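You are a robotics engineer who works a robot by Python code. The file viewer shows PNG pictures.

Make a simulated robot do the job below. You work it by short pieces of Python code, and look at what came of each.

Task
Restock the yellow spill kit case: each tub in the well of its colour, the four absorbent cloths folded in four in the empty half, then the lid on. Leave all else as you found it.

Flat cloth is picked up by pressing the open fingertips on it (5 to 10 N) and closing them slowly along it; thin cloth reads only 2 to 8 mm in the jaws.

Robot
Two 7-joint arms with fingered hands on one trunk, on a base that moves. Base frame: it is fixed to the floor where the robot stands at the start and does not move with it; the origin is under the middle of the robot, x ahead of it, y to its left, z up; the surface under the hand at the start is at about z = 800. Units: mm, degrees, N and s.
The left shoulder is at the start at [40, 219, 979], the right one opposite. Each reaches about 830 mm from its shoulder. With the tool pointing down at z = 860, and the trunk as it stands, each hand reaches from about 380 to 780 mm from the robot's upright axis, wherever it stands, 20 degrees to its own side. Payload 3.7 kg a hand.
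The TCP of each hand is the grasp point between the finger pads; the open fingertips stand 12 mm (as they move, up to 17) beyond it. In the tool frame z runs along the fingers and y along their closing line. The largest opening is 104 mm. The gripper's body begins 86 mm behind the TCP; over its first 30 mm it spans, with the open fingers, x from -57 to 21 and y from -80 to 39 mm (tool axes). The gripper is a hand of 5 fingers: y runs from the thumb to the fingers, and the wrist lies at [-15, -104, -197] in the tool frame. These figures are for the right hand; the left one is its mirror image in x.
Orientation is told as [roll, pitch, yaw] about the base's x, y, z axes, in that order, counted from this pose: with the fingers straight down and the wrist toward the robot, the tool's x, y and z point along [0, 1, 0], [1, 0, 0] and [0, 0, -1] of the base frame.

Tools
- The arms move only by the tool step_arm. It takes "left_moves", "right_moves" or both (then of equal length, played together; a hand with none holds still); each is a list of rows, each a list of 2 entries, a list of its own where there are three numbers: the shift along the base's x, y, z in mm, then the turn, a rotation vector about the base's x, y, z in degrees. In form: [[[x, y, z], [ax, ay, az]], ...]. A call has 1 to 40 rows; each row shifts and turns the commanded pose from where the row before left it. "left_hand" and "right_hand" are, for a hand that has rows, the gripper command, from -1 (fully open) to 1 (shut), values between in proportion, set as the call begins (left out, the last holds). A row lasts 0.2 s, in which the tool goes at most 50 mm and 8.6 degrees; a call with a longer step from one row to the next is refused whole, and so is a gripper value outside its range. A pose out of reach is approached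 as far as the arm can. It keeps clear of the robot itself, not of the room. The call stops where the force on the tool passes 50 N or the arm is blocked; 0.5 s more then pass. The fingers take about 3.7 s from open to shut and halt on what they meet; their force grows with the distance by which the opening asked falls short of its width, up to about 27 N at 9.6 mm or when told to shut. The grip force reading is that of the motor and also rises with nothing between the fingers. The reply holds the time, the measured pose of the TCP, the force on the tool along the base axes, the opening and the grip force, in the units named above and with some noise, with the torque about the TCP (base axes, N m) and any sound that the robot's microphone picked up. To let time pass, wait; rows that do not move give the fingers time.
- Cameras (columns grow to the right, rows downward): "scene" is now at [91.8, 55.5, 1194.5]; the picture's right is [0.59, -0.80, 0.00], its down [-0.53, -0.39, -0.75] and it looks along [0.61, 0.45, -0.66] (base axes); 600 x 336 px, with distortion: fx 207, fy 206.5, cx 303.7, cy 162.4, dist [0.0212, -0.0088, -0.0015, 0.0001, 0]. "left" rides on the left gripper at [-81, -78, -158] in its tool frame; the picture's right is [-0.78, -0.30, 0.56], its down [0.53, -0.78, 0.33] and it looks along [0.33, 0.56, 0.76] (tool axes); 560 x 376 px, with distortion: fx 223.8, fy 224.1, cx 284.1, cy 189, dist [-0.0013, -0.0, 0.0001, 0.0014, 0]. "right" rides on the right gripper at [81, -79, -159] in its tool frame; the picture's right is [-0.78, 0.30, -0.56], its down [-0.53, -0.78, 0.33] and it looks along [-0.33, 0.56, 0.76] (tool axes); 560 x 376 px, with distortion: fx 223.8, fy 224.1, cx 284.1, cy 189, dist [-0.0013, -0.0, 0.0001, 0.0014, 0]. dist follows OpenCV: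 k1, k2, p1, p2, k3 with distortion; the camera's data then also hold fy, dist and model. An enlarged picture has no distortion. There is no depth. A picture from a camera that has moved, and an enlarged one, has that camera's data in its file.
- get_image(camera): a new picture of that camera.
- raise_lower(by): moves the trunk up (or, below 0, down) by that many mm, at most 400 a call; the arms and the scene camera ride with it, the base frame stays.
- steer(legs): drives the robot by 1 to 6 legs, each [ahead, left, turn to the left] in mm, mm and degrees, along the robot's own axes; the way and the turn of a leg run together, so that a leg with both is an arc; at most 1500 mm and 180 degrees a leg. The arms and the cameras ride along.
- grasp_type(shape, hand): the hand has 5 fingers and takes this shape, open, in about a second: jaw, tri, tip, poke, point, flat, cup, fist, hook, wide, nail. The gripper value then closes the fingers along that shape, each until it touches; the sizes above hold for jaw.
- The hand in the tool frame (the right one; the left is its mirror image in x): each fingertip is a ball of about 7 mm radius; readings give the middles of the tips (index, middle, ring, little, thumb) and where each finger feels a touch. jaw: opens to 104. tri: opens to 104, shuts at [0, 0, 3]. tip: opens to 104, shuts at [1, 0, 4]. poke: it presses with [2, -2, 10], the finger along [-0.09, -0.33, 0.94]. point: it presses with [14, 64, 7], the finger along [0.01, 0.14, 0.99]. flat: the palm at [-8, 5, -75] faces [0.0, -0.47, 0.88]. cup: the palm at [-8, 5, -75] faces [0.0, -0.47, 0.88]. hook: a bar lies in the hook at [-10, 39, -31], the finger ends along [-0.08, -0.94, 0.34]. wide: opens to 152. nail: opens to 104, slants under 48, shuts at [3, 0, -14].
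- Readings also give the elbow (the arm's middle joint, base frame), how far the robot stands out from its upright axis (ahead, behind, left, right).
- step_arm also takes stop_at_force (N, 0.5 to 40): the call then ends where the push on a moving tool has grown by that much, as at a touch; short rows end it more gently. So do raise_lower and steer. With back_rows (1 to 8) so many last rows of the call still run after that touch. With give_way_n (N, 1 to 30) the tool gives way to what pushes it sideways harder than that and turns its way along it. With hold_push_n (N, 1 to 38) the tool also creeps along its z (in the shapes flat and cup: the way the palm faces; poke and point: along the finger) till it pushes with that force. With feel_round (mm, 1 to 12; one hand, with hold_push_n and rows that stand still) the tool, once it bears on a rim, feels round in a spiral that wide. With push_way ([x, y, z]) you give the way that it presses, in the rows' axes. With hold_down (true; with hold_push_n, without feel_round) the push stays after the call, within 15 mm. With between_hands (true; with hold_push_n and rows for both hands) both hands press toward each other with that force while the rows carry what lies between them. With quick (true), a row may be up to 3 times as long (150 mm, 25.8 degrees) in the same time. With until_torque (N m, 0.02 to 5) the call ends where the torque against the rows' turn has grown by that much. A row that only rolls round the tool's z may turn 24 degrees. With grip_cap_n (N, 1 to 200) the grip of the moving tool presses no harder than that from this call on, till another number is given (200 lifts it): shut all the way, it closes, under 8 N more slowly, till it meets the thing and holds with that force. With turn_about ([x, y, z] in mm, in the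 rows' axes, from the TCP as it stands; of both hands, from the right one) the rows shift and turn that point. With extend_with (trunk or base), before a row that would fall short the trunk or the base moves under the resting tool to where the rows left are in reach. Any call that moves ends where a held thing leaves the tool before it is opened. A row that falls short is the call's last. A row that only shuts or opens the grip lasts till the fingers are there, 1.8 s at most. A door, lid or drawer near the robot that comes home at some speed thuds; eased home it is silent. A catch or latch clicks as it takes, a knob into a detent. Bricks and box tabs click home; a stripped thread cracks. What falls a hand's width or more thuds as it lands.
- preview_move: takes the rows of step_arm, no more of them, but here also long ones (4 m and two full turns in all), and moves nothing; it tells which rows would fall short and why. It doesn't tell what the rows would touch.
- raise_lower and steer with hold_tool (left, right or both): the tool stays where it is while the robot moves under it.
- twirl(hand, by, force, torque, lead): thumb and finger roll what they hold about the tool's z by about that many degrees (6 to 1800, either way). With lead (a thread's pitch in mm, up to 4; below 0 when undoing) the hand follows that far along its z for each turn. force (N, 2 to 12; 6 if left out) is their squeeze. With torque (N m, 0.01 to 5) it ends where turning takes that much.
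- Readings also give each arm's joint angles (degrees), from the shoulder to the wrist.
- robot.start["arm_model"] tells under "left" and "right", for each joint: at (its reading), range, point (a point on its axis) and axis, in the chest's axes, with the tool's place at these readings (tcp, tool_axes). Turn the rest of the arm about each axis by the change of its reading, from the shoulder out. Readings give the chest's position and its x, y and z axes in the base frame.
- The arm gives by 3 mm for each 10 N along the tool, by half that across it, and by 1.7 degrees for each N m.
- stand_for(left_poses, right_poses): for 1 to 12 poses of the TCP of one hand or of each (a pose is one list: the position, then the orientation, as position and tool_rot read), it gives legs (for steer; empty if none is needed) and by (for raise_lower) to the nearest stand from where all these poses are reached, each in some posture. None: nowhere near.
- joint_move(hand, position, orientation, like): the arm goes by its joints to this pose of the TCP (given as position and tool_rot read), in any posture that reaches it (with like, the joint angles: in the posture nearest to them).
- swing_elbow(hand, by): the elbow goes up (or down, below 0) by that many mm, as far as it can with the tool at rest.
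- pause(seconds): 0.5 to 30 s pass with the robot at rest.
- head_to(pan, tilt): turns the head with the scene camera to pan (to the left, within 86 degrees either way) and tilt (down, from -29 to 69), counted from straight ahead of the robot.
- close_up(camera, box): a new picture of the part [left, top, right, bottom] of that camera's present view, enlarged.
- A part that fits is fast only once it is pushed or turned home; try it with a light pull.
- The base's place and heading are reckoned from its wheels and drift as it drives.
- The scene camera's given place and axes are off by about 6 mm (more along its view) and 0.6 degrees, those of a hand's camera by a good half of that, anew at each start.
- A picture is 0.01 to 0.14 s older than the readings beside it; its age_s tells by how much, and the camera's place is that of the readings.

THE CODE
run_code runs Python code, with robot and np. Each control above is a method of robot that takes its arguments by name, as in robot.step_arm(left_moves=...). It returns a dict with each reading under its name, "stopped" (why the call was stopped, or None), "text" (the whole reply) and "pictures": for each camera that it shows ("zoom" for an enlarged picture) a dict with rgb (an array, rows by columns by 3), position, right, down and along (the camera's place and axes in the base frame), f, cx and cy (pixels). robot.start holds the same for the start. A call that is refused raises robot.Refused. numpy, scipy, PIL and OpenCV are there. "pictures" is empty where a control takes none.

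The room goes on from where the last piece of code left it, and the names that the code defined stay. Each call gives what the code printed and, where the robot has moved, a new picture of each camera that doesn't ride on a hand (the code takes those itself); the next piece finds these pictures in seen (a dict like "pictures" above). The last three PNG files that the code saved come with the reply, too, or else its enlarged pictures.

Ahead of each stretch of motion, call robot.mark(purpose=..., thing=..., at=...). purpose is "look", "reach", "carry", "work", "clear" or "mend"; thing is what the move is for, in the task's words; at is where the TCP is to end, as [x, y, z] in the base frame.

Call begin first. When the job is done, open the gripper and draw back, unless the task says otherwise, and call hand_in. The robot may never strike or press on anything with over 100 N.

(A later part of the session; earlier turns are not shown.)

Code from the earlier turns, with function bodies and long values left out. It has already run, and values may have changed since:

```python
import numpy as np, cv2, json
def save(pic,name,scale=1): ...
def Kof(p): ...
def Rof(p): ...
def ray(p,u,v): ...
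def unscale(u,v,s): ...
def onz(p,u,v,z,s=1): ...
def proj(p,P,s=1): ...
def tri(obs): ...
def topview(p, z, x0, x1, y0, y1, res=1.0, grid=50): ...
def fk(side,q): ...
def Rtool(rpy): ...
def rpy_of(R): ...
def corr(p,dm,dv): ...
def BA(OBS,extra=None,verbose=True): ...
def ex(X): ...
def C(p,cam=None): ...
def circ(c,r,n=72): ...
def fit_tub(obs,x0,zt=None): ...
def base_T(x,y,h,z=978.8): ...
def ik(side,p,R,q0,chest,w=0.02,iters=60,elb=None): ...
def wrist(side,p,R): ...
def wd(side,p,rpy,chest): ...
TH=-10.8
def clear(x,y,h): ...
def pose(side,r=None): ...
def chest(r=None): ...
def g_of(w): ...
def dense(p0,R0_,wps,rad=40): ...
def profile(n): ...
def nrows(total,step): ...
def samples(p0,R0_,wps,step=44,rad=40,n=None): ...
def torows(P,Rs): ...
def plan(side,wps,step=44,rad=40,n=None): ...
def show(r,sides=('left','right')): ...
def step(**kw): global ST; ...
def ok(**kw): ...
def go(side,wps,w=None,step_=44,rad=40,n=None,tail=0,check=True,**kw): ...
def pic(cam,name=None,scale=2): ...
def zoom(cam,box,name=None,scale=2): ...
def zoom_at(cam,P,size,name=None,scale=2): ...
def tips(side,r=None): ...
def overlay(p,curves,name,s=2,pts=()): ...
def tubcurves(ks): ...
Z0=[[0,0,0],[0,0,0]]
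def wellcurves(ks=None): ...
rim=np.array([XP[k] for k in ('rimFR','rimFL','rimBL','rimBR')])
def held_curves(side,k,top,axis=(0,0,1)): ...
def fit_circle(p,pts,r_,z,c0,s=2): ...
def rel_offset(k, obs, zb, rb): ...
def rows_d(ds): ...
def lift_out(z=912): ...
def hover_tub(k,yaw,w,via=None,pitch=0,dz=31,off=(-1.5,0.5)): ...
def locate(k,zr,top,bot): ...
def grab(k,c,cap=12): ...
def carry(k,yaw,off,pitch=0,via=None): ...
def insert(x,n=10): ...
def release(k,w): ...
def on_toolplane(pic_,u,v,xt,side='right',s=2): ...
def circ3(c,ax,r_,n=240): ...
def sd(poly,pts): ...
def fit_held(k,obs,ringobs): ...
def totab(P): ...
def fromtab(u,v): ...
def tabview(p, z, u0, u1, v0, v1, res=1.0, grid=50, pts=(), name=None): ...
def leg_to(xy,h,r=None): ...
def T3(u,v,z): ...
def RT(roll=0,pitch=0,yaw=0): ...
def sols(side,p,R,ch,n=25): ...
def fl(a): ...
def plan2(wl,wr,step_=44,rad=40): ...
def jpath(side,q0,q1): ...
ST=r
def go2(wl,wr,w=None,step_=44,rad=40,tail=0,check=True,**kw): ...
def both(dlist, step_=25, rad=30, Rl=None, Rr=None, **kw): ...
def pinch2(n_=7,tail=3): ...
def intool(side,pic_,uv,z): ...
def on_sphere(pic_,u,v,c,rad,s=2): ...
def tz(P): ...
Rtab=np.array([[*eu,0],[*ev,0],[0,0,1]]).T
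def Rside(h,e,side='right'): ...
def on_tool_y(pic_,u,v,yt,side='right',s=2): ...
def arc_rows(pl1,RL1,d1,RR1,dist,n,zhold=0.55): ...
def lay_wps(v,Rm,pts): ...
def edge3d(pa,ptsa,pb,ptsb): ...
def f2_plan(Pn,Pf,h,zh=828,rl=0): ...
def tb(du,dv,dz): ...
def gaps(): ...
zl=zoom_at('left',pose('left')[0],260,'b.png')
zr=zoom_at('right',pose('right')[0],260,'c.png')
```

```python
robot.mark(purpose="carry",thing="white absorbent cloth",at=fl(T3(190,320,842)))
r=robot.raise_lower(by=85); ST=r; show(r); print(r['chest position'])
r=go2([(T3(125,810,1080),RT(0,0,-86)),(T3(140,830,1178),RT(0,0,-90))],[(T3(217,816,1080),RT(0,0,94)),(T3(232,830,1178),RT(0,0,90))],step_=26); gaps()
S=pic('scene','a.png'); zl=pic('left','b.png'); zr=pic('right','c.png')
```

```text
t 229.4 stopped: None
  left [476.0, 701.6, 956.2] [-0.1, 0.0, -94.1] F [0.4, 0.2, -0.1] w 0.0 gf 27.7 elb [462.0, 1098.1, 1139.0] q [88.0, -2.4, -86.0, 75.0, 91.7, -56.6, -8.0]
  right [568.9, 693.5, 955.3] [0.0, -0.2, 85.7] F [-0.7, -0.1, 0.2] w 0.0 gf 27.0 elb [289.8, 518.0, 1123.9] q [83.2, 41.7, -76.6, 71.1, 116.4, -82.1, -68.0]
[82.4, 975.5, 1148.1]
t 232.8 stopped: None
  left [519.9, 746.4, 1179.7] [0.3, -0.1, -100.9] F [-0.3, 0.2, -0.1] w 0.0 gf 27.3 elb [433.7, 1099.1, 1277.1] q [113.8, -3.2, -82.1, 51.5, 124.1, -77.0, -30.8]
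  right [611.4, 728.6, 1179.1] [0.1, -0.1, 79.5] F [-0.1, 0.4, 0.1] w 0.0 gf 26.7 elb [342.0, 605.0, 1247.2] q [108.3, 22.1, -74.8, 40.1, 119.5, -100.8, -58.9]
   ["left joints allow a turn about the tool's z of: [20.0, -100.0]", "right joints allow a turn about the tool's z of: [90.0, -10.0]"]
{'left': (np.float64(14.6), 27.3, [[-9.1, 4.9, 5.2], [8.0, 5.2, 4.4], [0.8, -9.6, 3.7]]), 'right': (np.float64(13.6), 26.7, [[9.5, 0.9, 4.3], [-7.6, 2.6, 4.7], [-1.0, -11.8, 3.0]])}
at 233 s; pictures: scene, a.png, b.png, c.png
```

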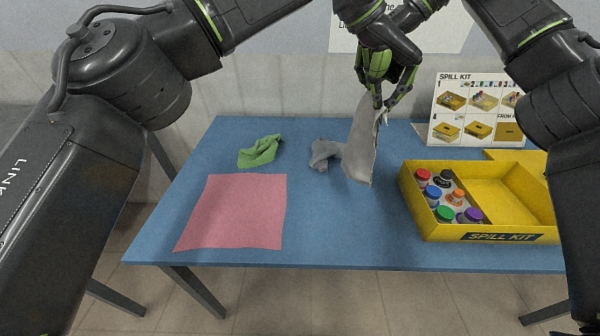

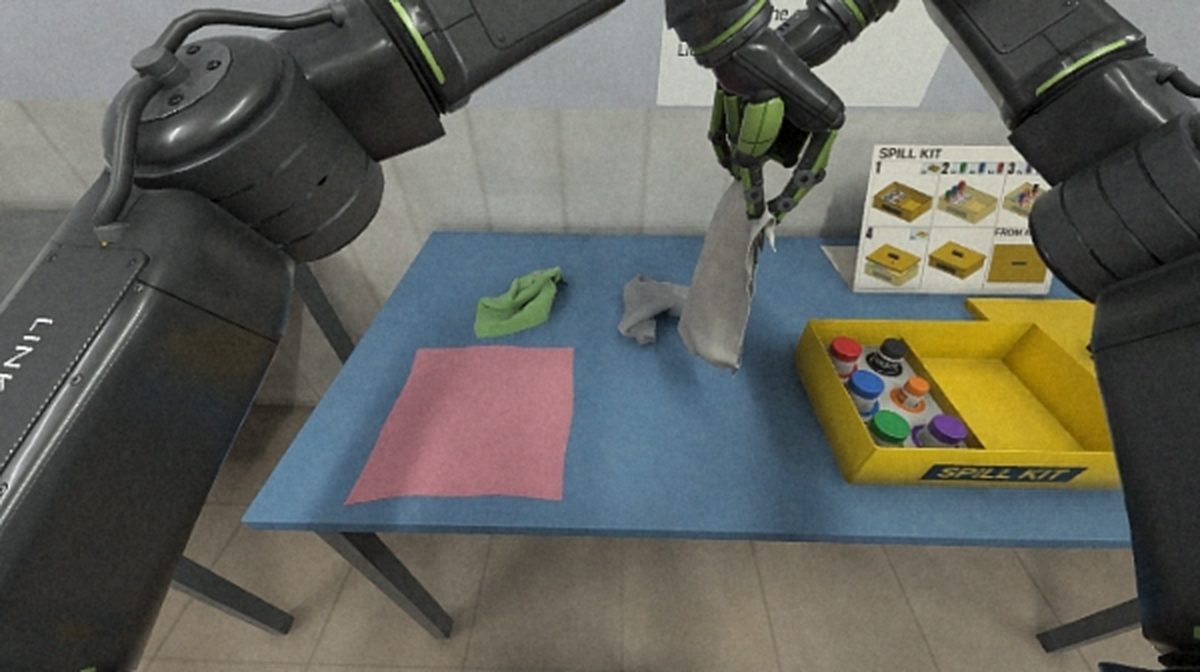

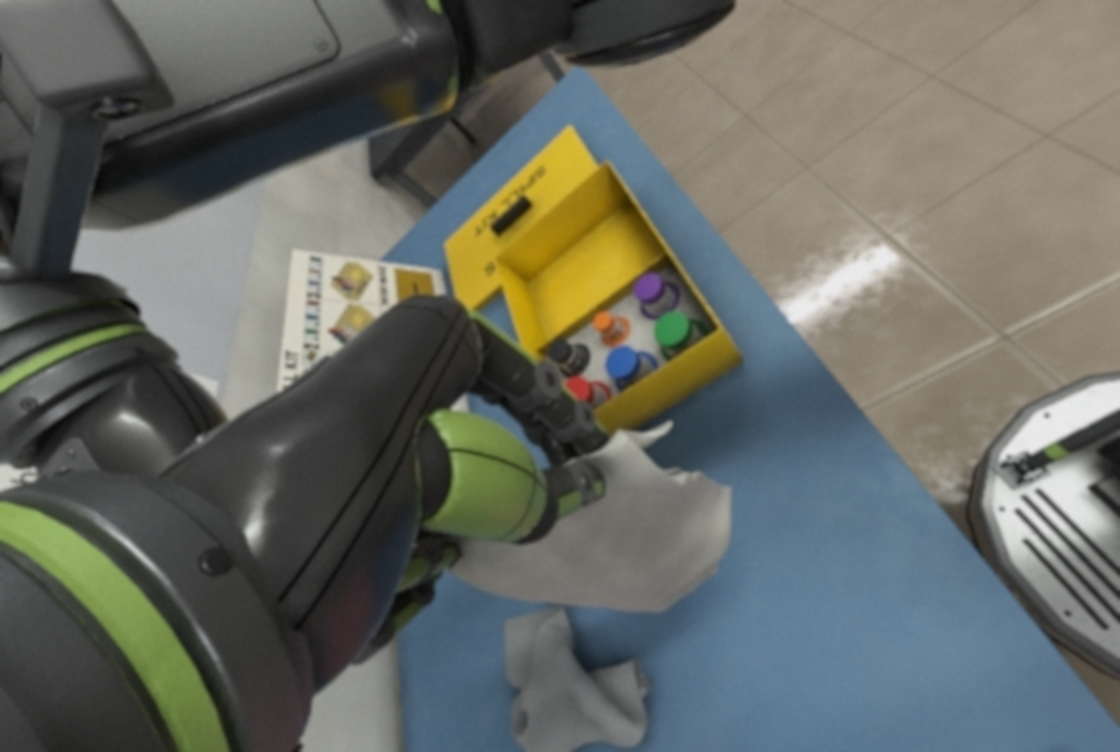

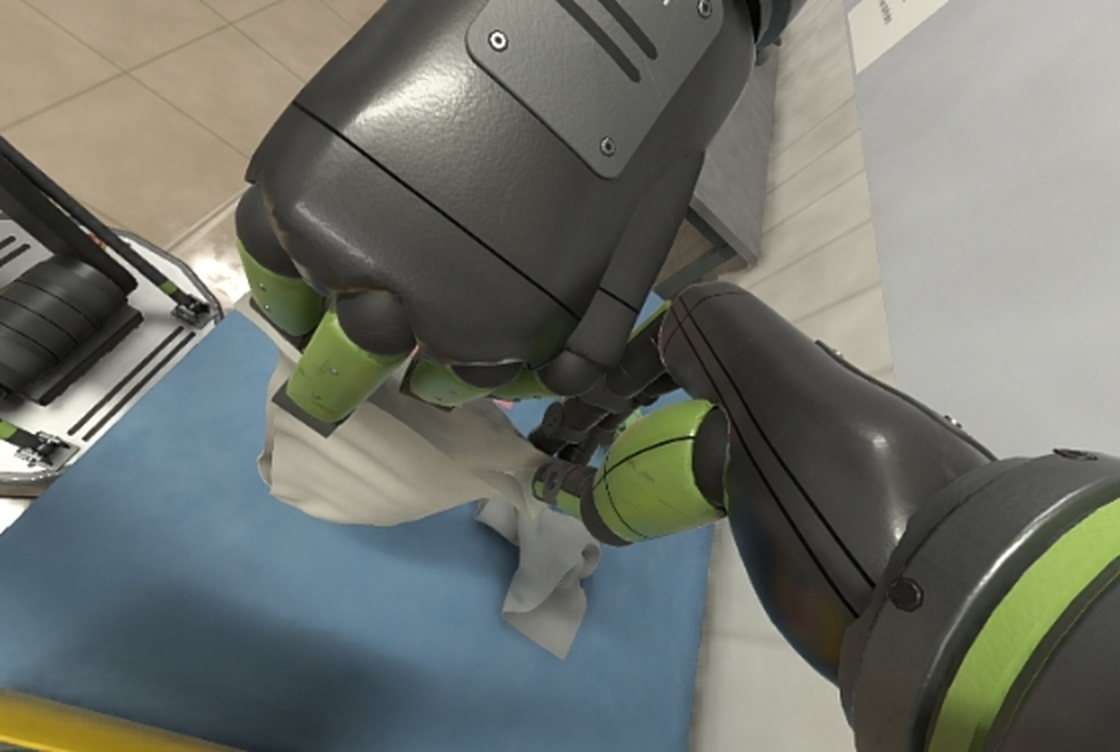

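```python
zs=zoom('scene',[290,85,470,195],'a.png'); zr=zoom('right',[100,150,300,284],'b.png'); zl=zoom('left',[250,190,400,320],'c.png')
```

```text
at 233 s; pictures: a.png, b.png, c.png
```

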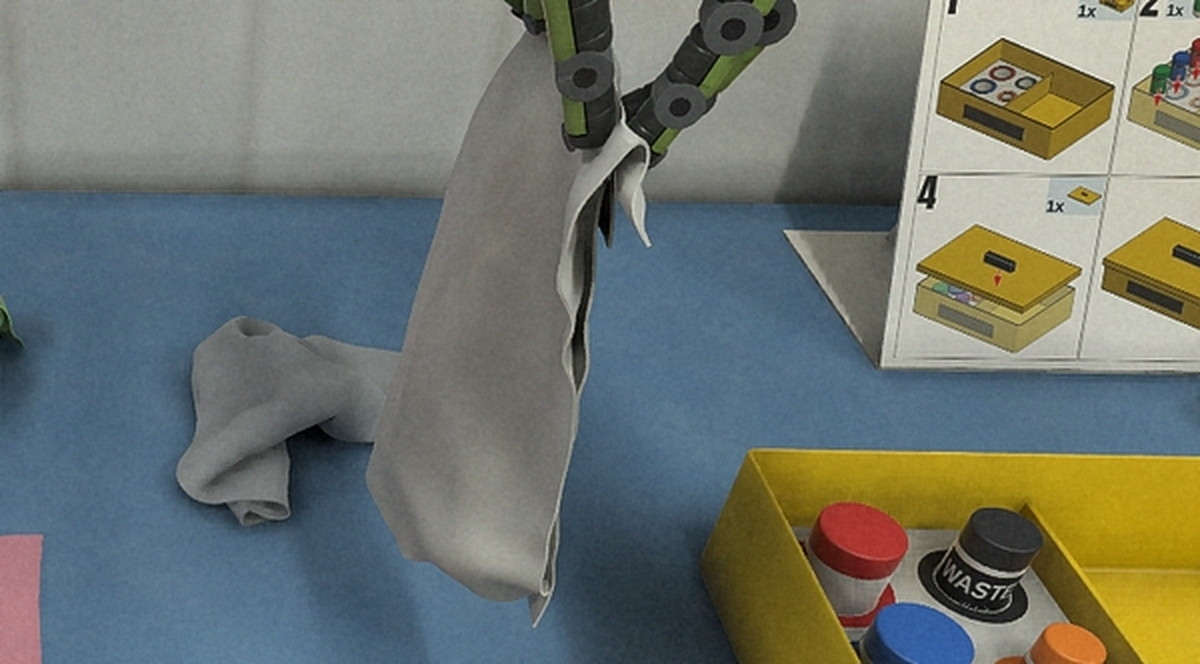

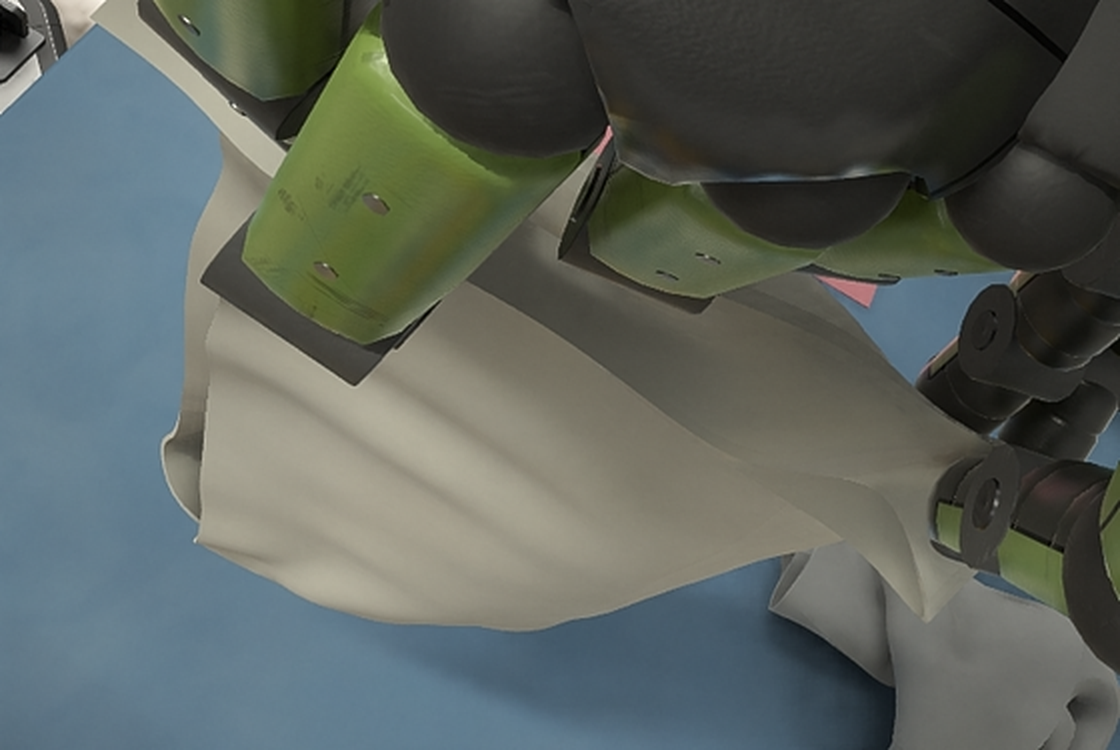

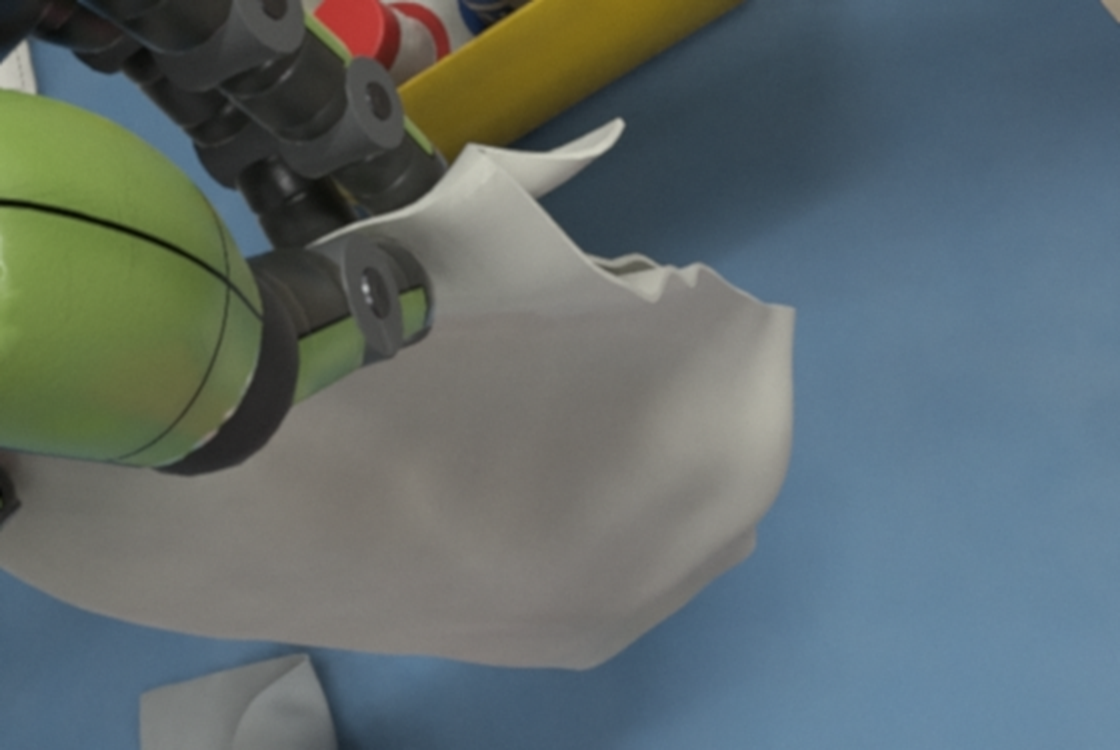

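```python
leg=leg_to(fromtab(-330,500),TH); print(leg)
r=robot.steer(legs=[leg]); ST=r; show(r); print(r['robot x, y, heading'],totab(r['chest position'])); gaps()
r=robot.head_to(pan=-8,tilt=48); ST=r
S=pic('scene','a.png'); zs=zoom_at('scene',T3(190,440,860),420); overlay(zs,[rim],'b.png'); zl=pic('left'); overlay(zl,[rim],'c.png')
print(tz(pose('left')[0]),tz(pose('right')[0]))
```

```text
[4.491579195473133, -477.4186528889373, -0.7000000000000011]
t 237.2 stopped: None
  left [440.8, 272.6, 1179.2] [0.3, -0.1, -101.3] F [0.0, 0.1, 0.2] w 0.0 gf 27.1 elb [356.9, 626.0, 1276.9] q [113.7, -3.3, -82.1, 51.4, 124.1, -77.0, -30.8]
  right [531.4, 254.6, 1178.8] [0.1, -0.2, 79.1] F [-0.2, -0.2, 0.1] w 0.0 gf 27.1 elb [261.9, 132.9, 1247.1] q [108.3, 22.2, -74.7, 40.4, 119.6, -100.7, -58.8]
[2.9, 510.1, -10.3] [-321.8  497.7]
{'left': (np.float64(14.6), 27.1, [[-9.1, 4.9, 5.2], [8.0, 5.2, 4.4], [0.8, -9.6, 3.7]]), 'right': (np.float64(13.6), 27.1, [[9.5, 0.9, 4.3], [-7.6, 2.6, 4.7], [-1.0, -11.8, 3.0]])}
[ 149.9  350.6 1179.2] [ 242.3  350.  1178.8]
at 239 s; pictures: scene, a.png, b.png, c.png
```

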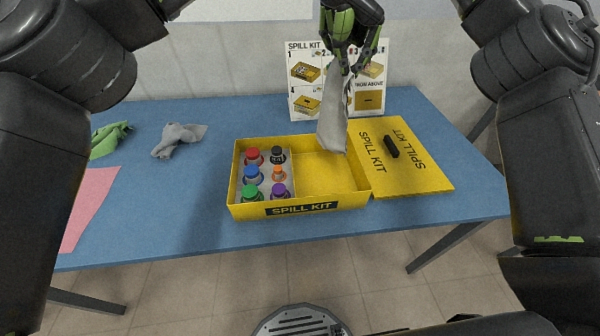

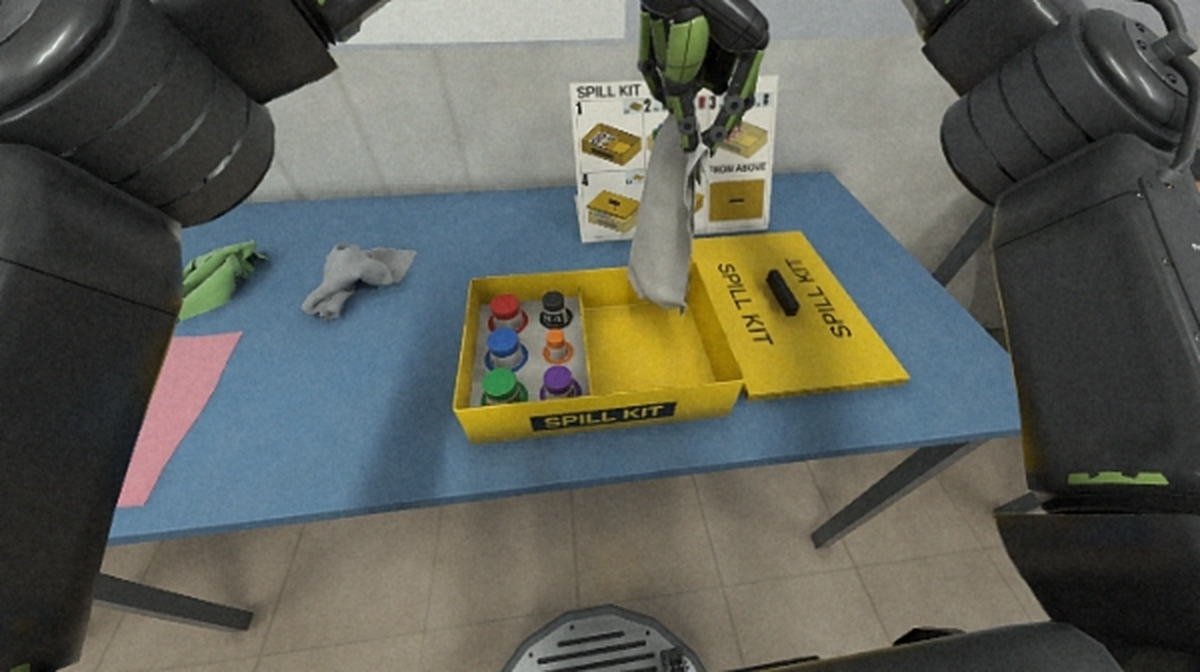

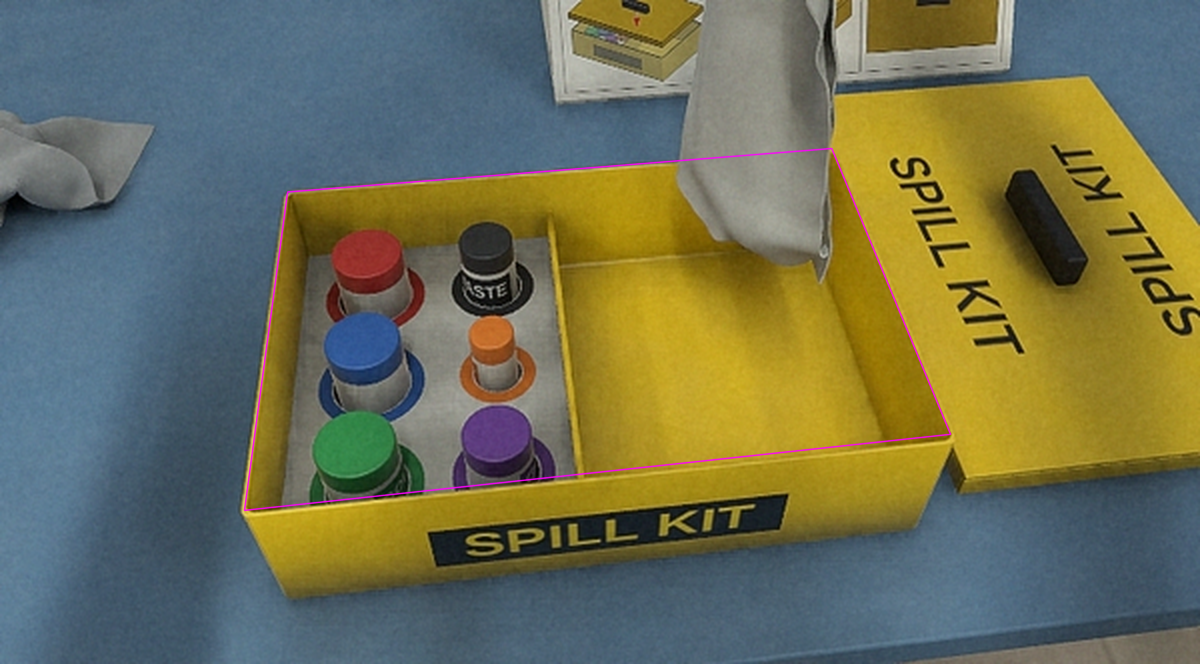

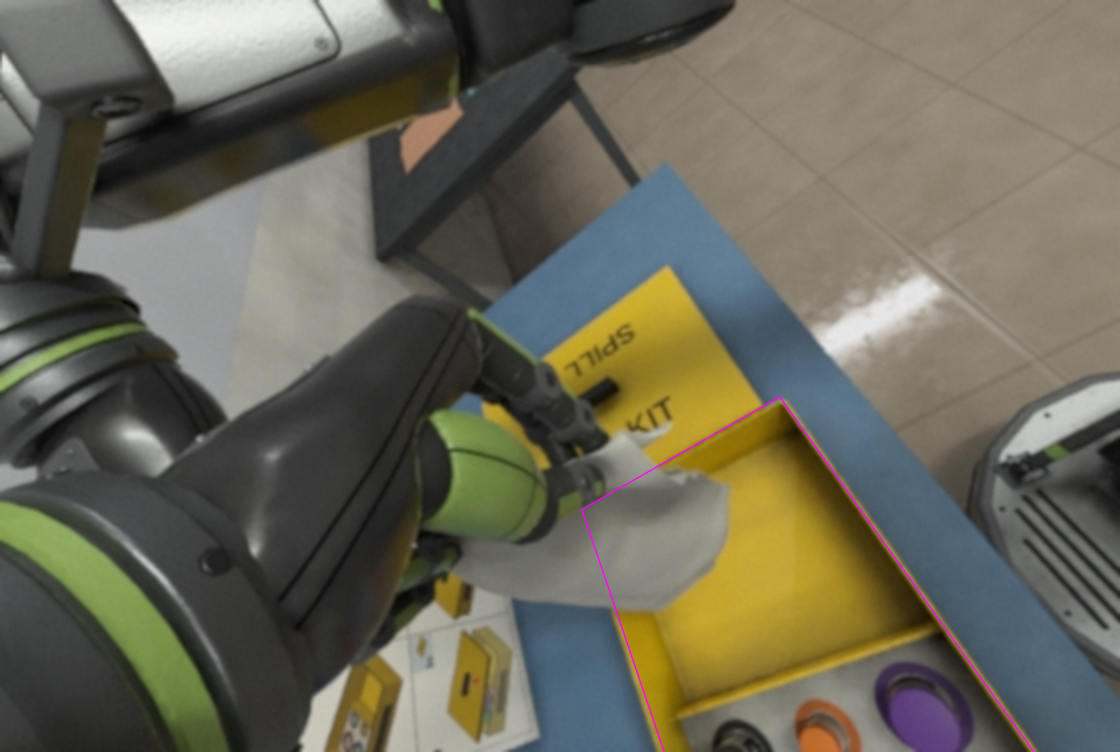

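```python
for nm,o in dict(far=[(C(zs),676,180,2),(C(zl),660,610,2)],nearfold=[(C(zs),826,255,2),(C(zl),730,487,2)],mid=[(C(zs),715,240,2),(C(zl),716,572,2)]).items():
    X,e=tri(o); print(nm,tz(X),e)
print([tz(onz(C(zs),822,283,z,2)) for z in (905,915,925)])
```

```text
far [249.8 387.1 929.3] [2.6, 2.6]
nearfold [136.8 330.2 968.3] [4.9, 4.9]
mid [186.4 377.4 937.5] [4.5, 4.5]
[array([173.7, 307.1, 905. ]), array([164.8, 311.1, 915. ]), array([155.9, 315.2, 925. ])]
at 239 s; pictures: none, as the robot has not moved
```

```python
robot.mark(purpose="work",thing="white absorbent cloth: second fold in the case",at=fl(T3(185,335,832)))
def pair(pts,ul,ur,yaw=90):
    return [(T3(ul,v,z),RT(0,0,yaw-180)) for v,z in pts],[(T3(ur,v,z),RT(0,0,yaw)) for v,z in pts]
wl,wr=pair([(312,1125),(308,1062),(465,932)],138,230)
r=go2(wl,wr,step_=18,rad=15); gaps()
zs=zoom_at('scene',T3(190,400,860),330,'a.png'); zl=pic('left','b.png'); zr=pic('right','c.png')
```

```text
t 243.9 stopped: None
  left [451.1, 387.3, 930.8] [0.0, 0.0, -101.0] F [-0.2, 0.0, 0.1] w 0.0 gf 26.7 elb [394.9, 767.2, 1153.0] q [91.6, 23.4, -95.3, 89.5, 109.6, -52.3, -31.4]
  right [541.1, 369.8, 932.6] [-0.2, 0.0, 79.2] F [-0.2, 0.4, 0.4] w 0.0 gf 27.3 elb [274.1, 125.9, 1114.9] q [83.2, 23.1, -80.2, 66.8, 109.2, -69.0, -51.3]
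   ["left joints allow a turn about the tool's z of: [70.0, -180.0]", "right joints allow a turn about the tool's z of: [100.0, -40.0]"]
{'left': (np.float64(14.6), 26.7, [[-9.1, 4.9, 5.2], [8.0, 5.2, 4.4], [0.8, -9.6, 3.7]]), 'right': (np.float64(13.6), 27.3, [[9.5, 0.9, 4.3], [-7.6, 2.6, 4.7], [-1.0, -11.8, 3.0]])}
at 244 s; pictures: scene, a.png, b.png, c.png
```

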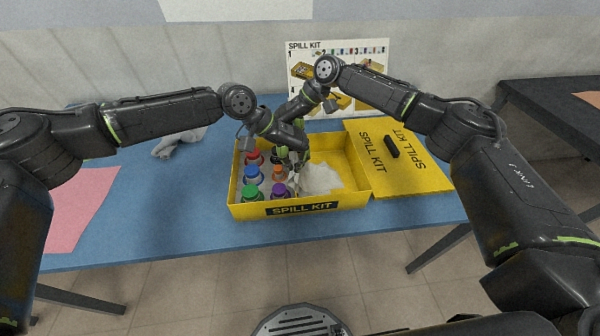

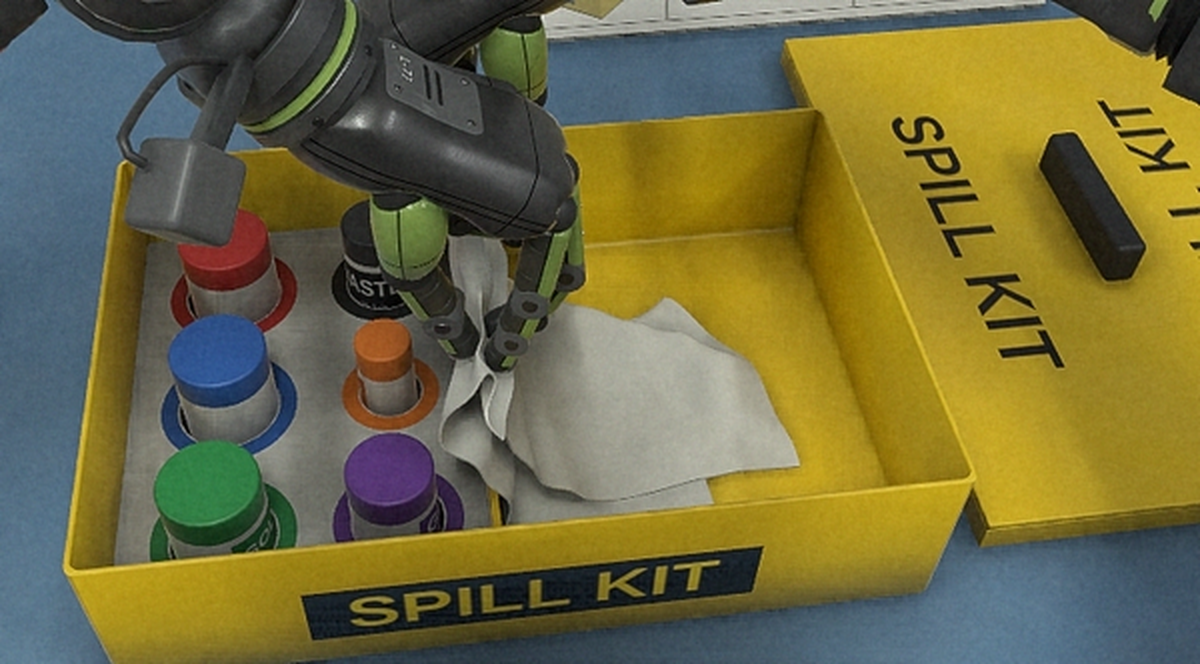

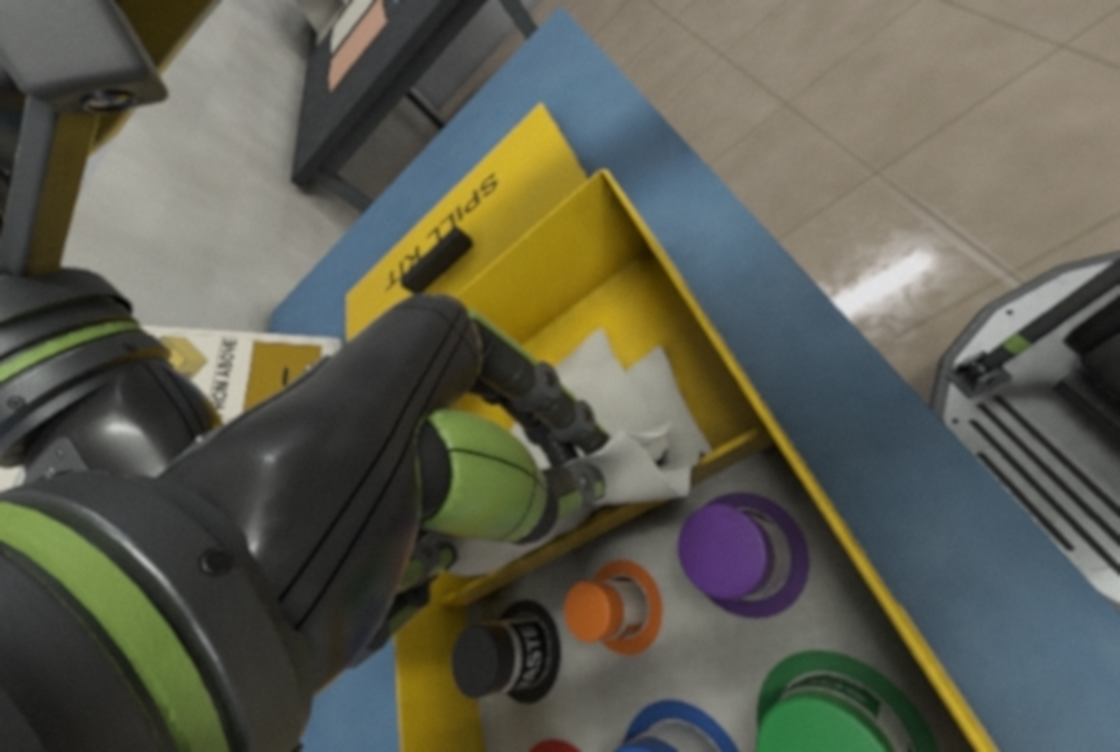

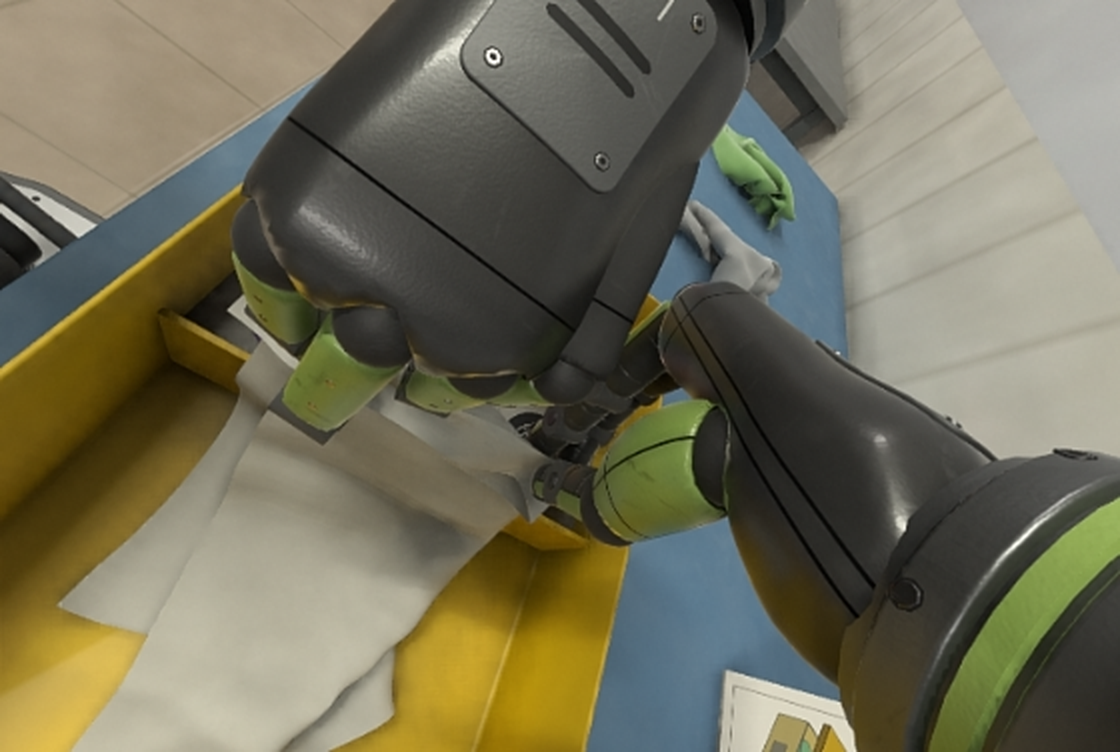

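```python
A1=tabview(C(zs),808,50,330,240,500,0.4,25); A2=tabview(C(zr),808,50,330,240,500,0.4,25)
save(np.hstack([A1,A2]),'a.png')
z2=zoom('right',[0,170,300,376],'b.png'); z3=zoom('scene',[280,150,365,200],'c.png')
```

```text
at 244 s; pictures: a.png, b.png, c.png
```

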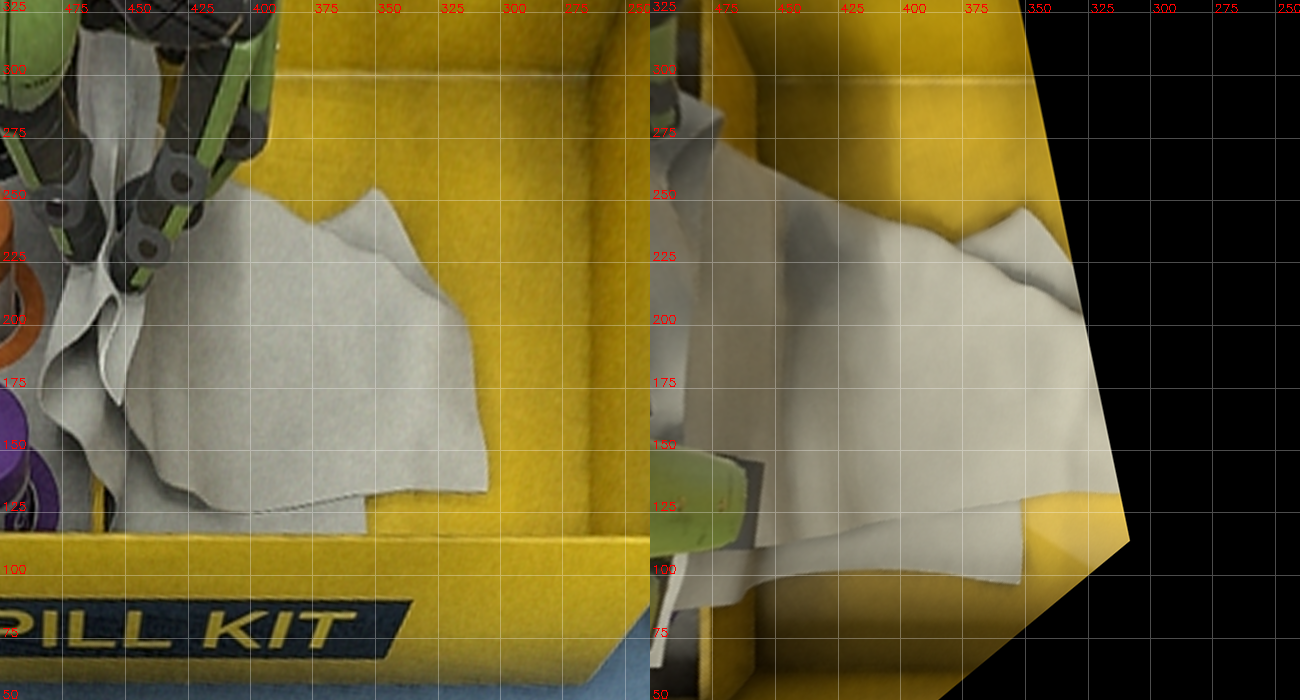

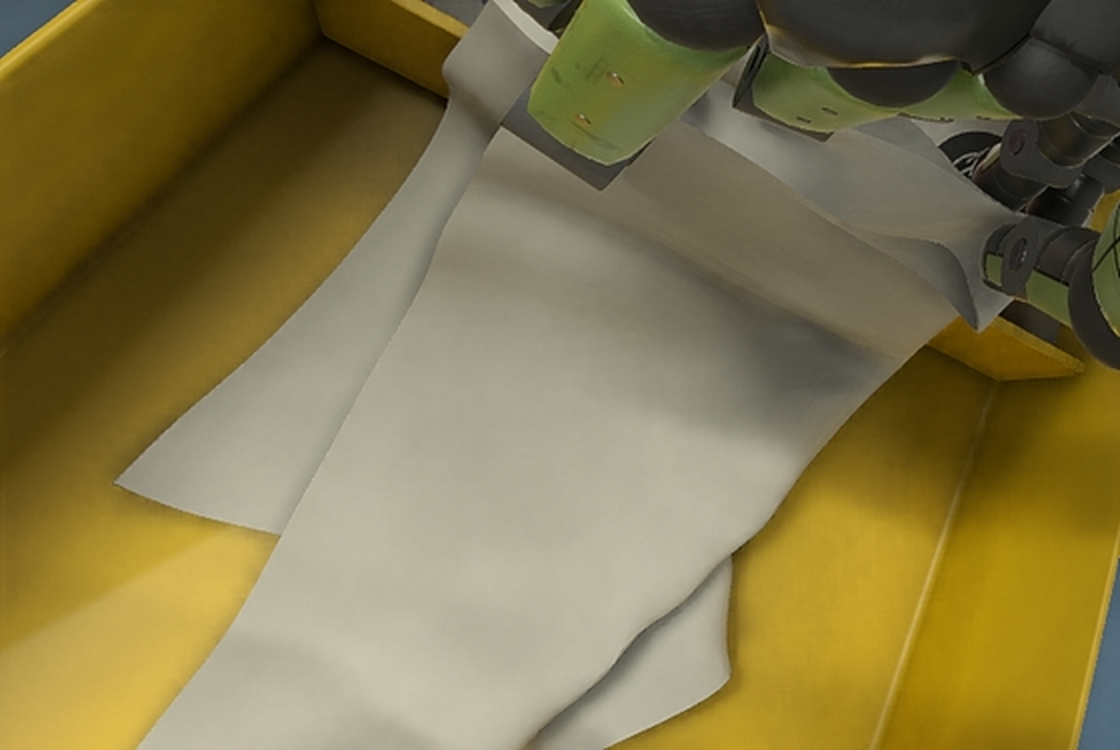

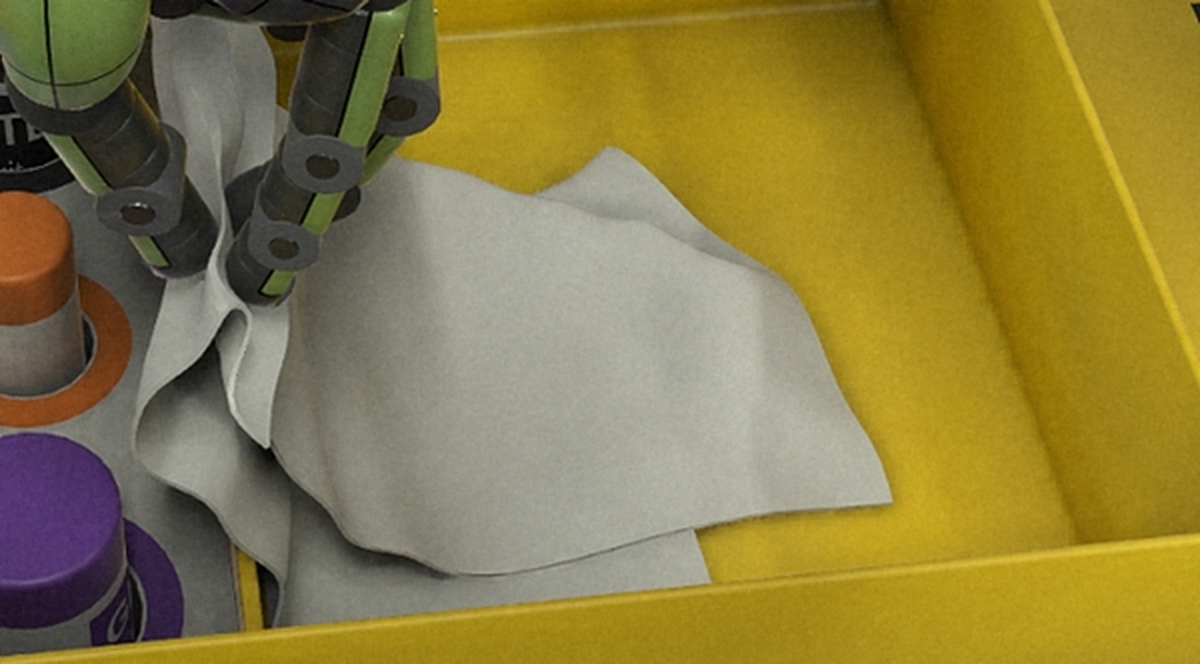

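```python
robot.mark(purpose="mend",thing="white absorbent cloth: layers shifted",at=fl(T3(185,315,1120)))
wl,wr=pair([(420,1010),(335,1095),(318,1120)],138,230)
r=go2(wl,wr,step_=20,rad=30,tail=3); gaps()
zs=zoom_at('scene',T3(190,330,940),330,'a.png'); zl=zoom_at('left',T3(180,330,880),300,'b.png'); zr=zoom_at('right',T3(180,330,880),300,'c.png')
```

```text
t 248.0 stopped: None
  left [423.0, 242.4, 1120.6] [0.2, 0.1, -100.4] F [-0.3, 0.4, -0.4] w 0.0 gf 27.0 elb [365.0, 616.9, 1252.1] q [108.7, -4.6, -84.9, 58.6, 119.4, -68.6, -25.5]
  right [513.5, 225.6, 1119.9] [0.2, -0.1, 79.2] F [0.1, -0.1, 0.3] w 0.0 gf 26.4 elb [239.0, 82.1, 1205.1] q [100.3, 32.9, -73.0, 56.2, 118.3, -95.6, -57.5]
   ["left joints allow a turn about the tool's z of: [30.0, -80.0]", "right joints allow a turn about the tool's z of: [90.0, -30.0]"]
{'left': (np.float64(14.6), 27.0, [[-9.1, 4.9, 5.2], [8.0, 5.2, 4.4], [0.8, -9.6, 3.7]]), 'right': (np.float64(13.6), 26.4, [[9.5, 0.9, 4.3], [-7.6, 2.6, 4.7], [-1.0, -11.8, 3.0]])}
at 249 s; pictures: scene, a.png, b.png, c.png
```

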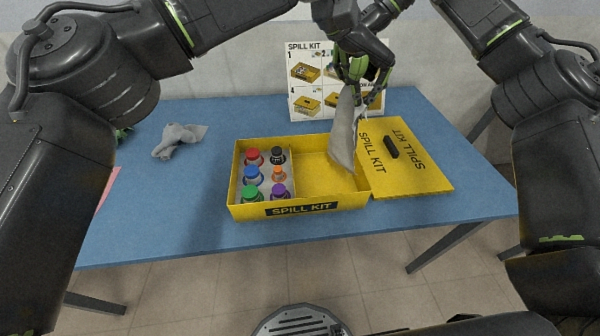

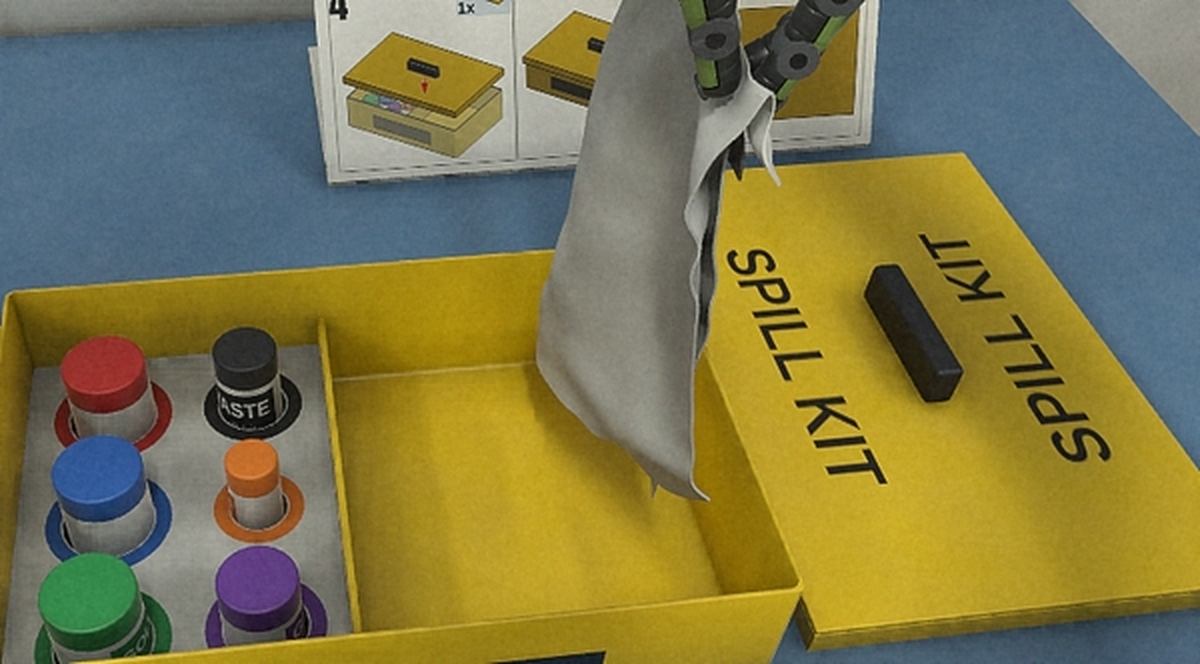

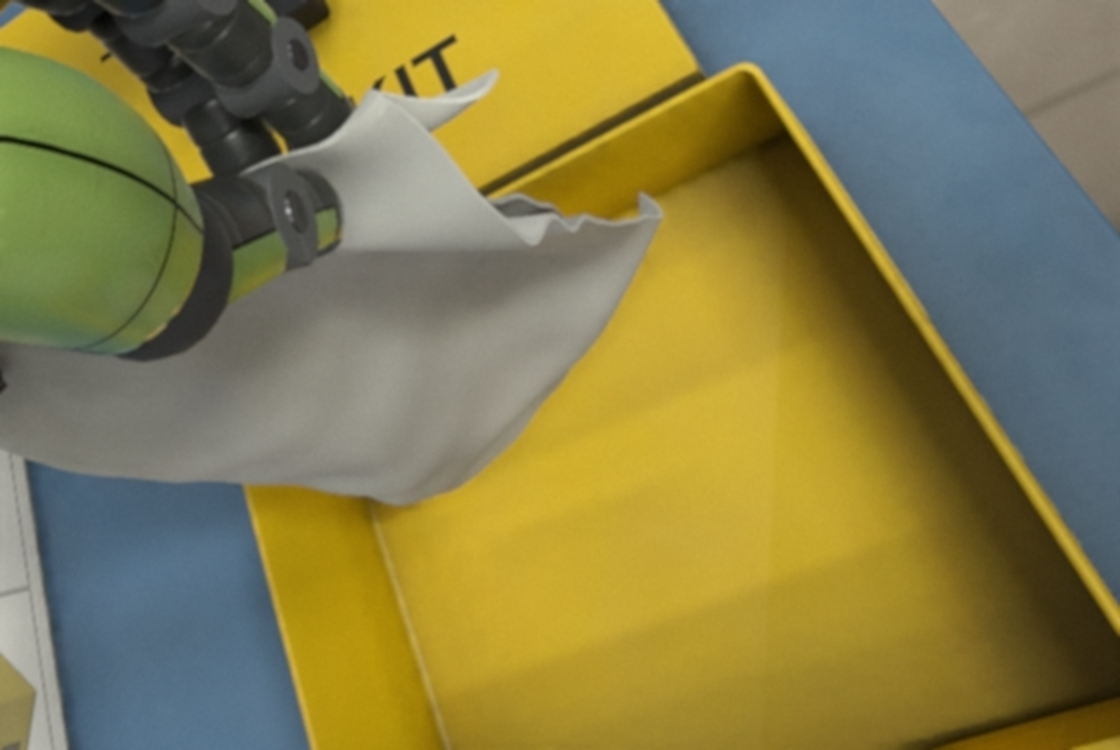

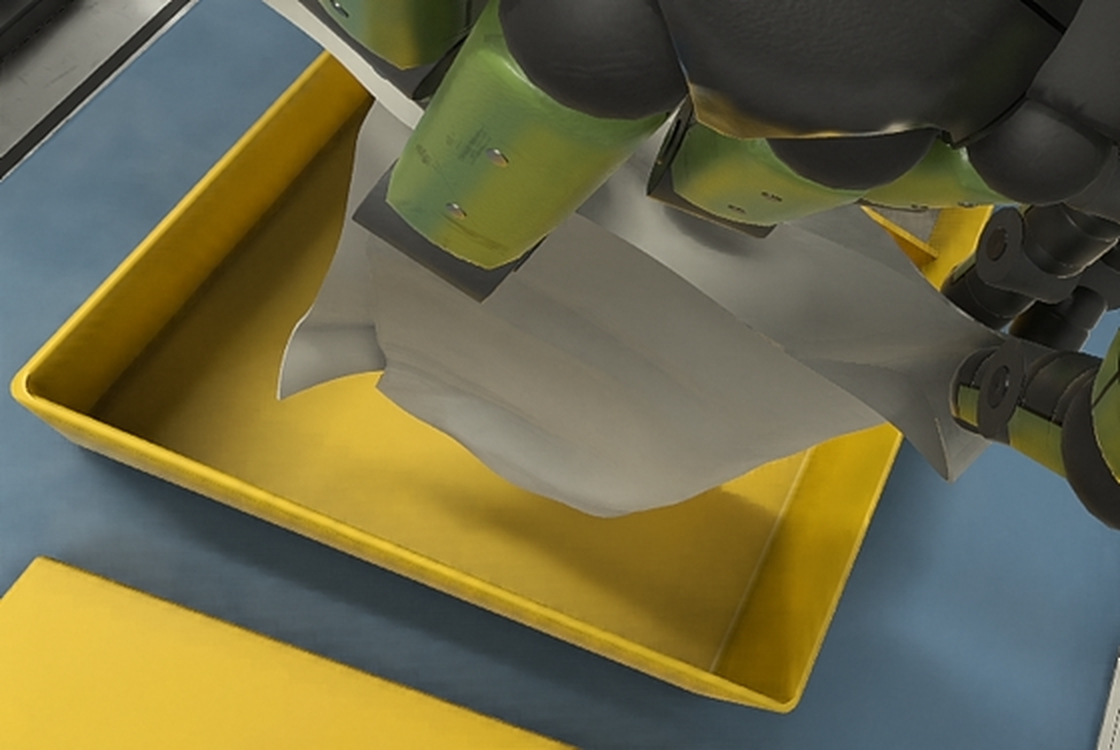

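```python
for nm,o in dict(A=[(C(zs),710,499,2),(C(zr),277,400,2),(C(zl),643,193,2)],B=[(C(zs),652,497,2),(C(zr),377,387,2)],far=[(C(zs),537,357,2),(C(zl),400,505,2)]).items():
    X,e=tri(o); print(nm,tz(X),e)
```

```text
A [116.7 287.4 892.9] [1.0, 5.6, 4.9]
B [133.9 305.5 873.1] [3.9, 3.9]
far [280.  338.3 834.7] [4.0, 4.0]
at 249 s; pictures: none, as the robot has not moved
```

```python
def pair2(pts,uc=184,half=46):
    wl=[];wr=[]
    for v,z,a_ in pts:
        d=np.array([np.cos(np.radians(a_)),np.sin(np.radians(a_))])*half
        wl.append((T3(uc-d[0],v-d[1],z),RT(0,0,a_-90))); wr.append((T3(uc+d[0],v+d[1],z),RT(0,0,a_+90)))
    return wl,wr
wl,wr=pair2([(296,1085,-12),(298,1058,-12),(375,1000,-5),(442,938,0)])
r=go2(wl,wr,step_=14,rad=15); gaps()
zs=zoom_at('scene',T3(190,380,850),300,'a.png'); zr=pic('right','c.png'); tabview(C(zs),808,50,330,240,500,0.4,25,name='b.png');
```

```text
t 254.4 stopped: None
  left [446.0, 364.7, 938.3] [-0.4, -0.1, -101.3] F [-0.1, 0.1, 0.1] w 0.0 gf 26.7 elb [397.0, 747.1, 1160.0] q [92.9, 19.7, -95.9, 87.1, 111.1, -52.0, -30.4]
  right [536.6, 347.5, 938.2] [0.1, 0.1, 79.0] F [0.0, -0.1, 0.3] w 0.0 gf 26.8 elb [266.0, 111.9, 1120.0] q [84.1, 26.0, -80.8, 67.8, 111.0, -70.1, -52.6]
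   ["left joints allow a turn about the tool's z of: [70.0, -180.0]", "right joints allow a turn about the tool's z of: [90.0, -50.0]"]
{'left': (np.float64(14.6), 26.7, [[-9.1, 4.9, 5.2], [8.0, 5.2, 4.4], [0.8, -9.6, 3.7]]), 'right': (np.float64(13.6), 26.8, [[9.5, 0.9, 4.3], [-7.6, 2.6, 4.7], [-1.0, -11.8, 3.0]])}
at 254 s; pictures: scene, a.png, c.png, b.png
```

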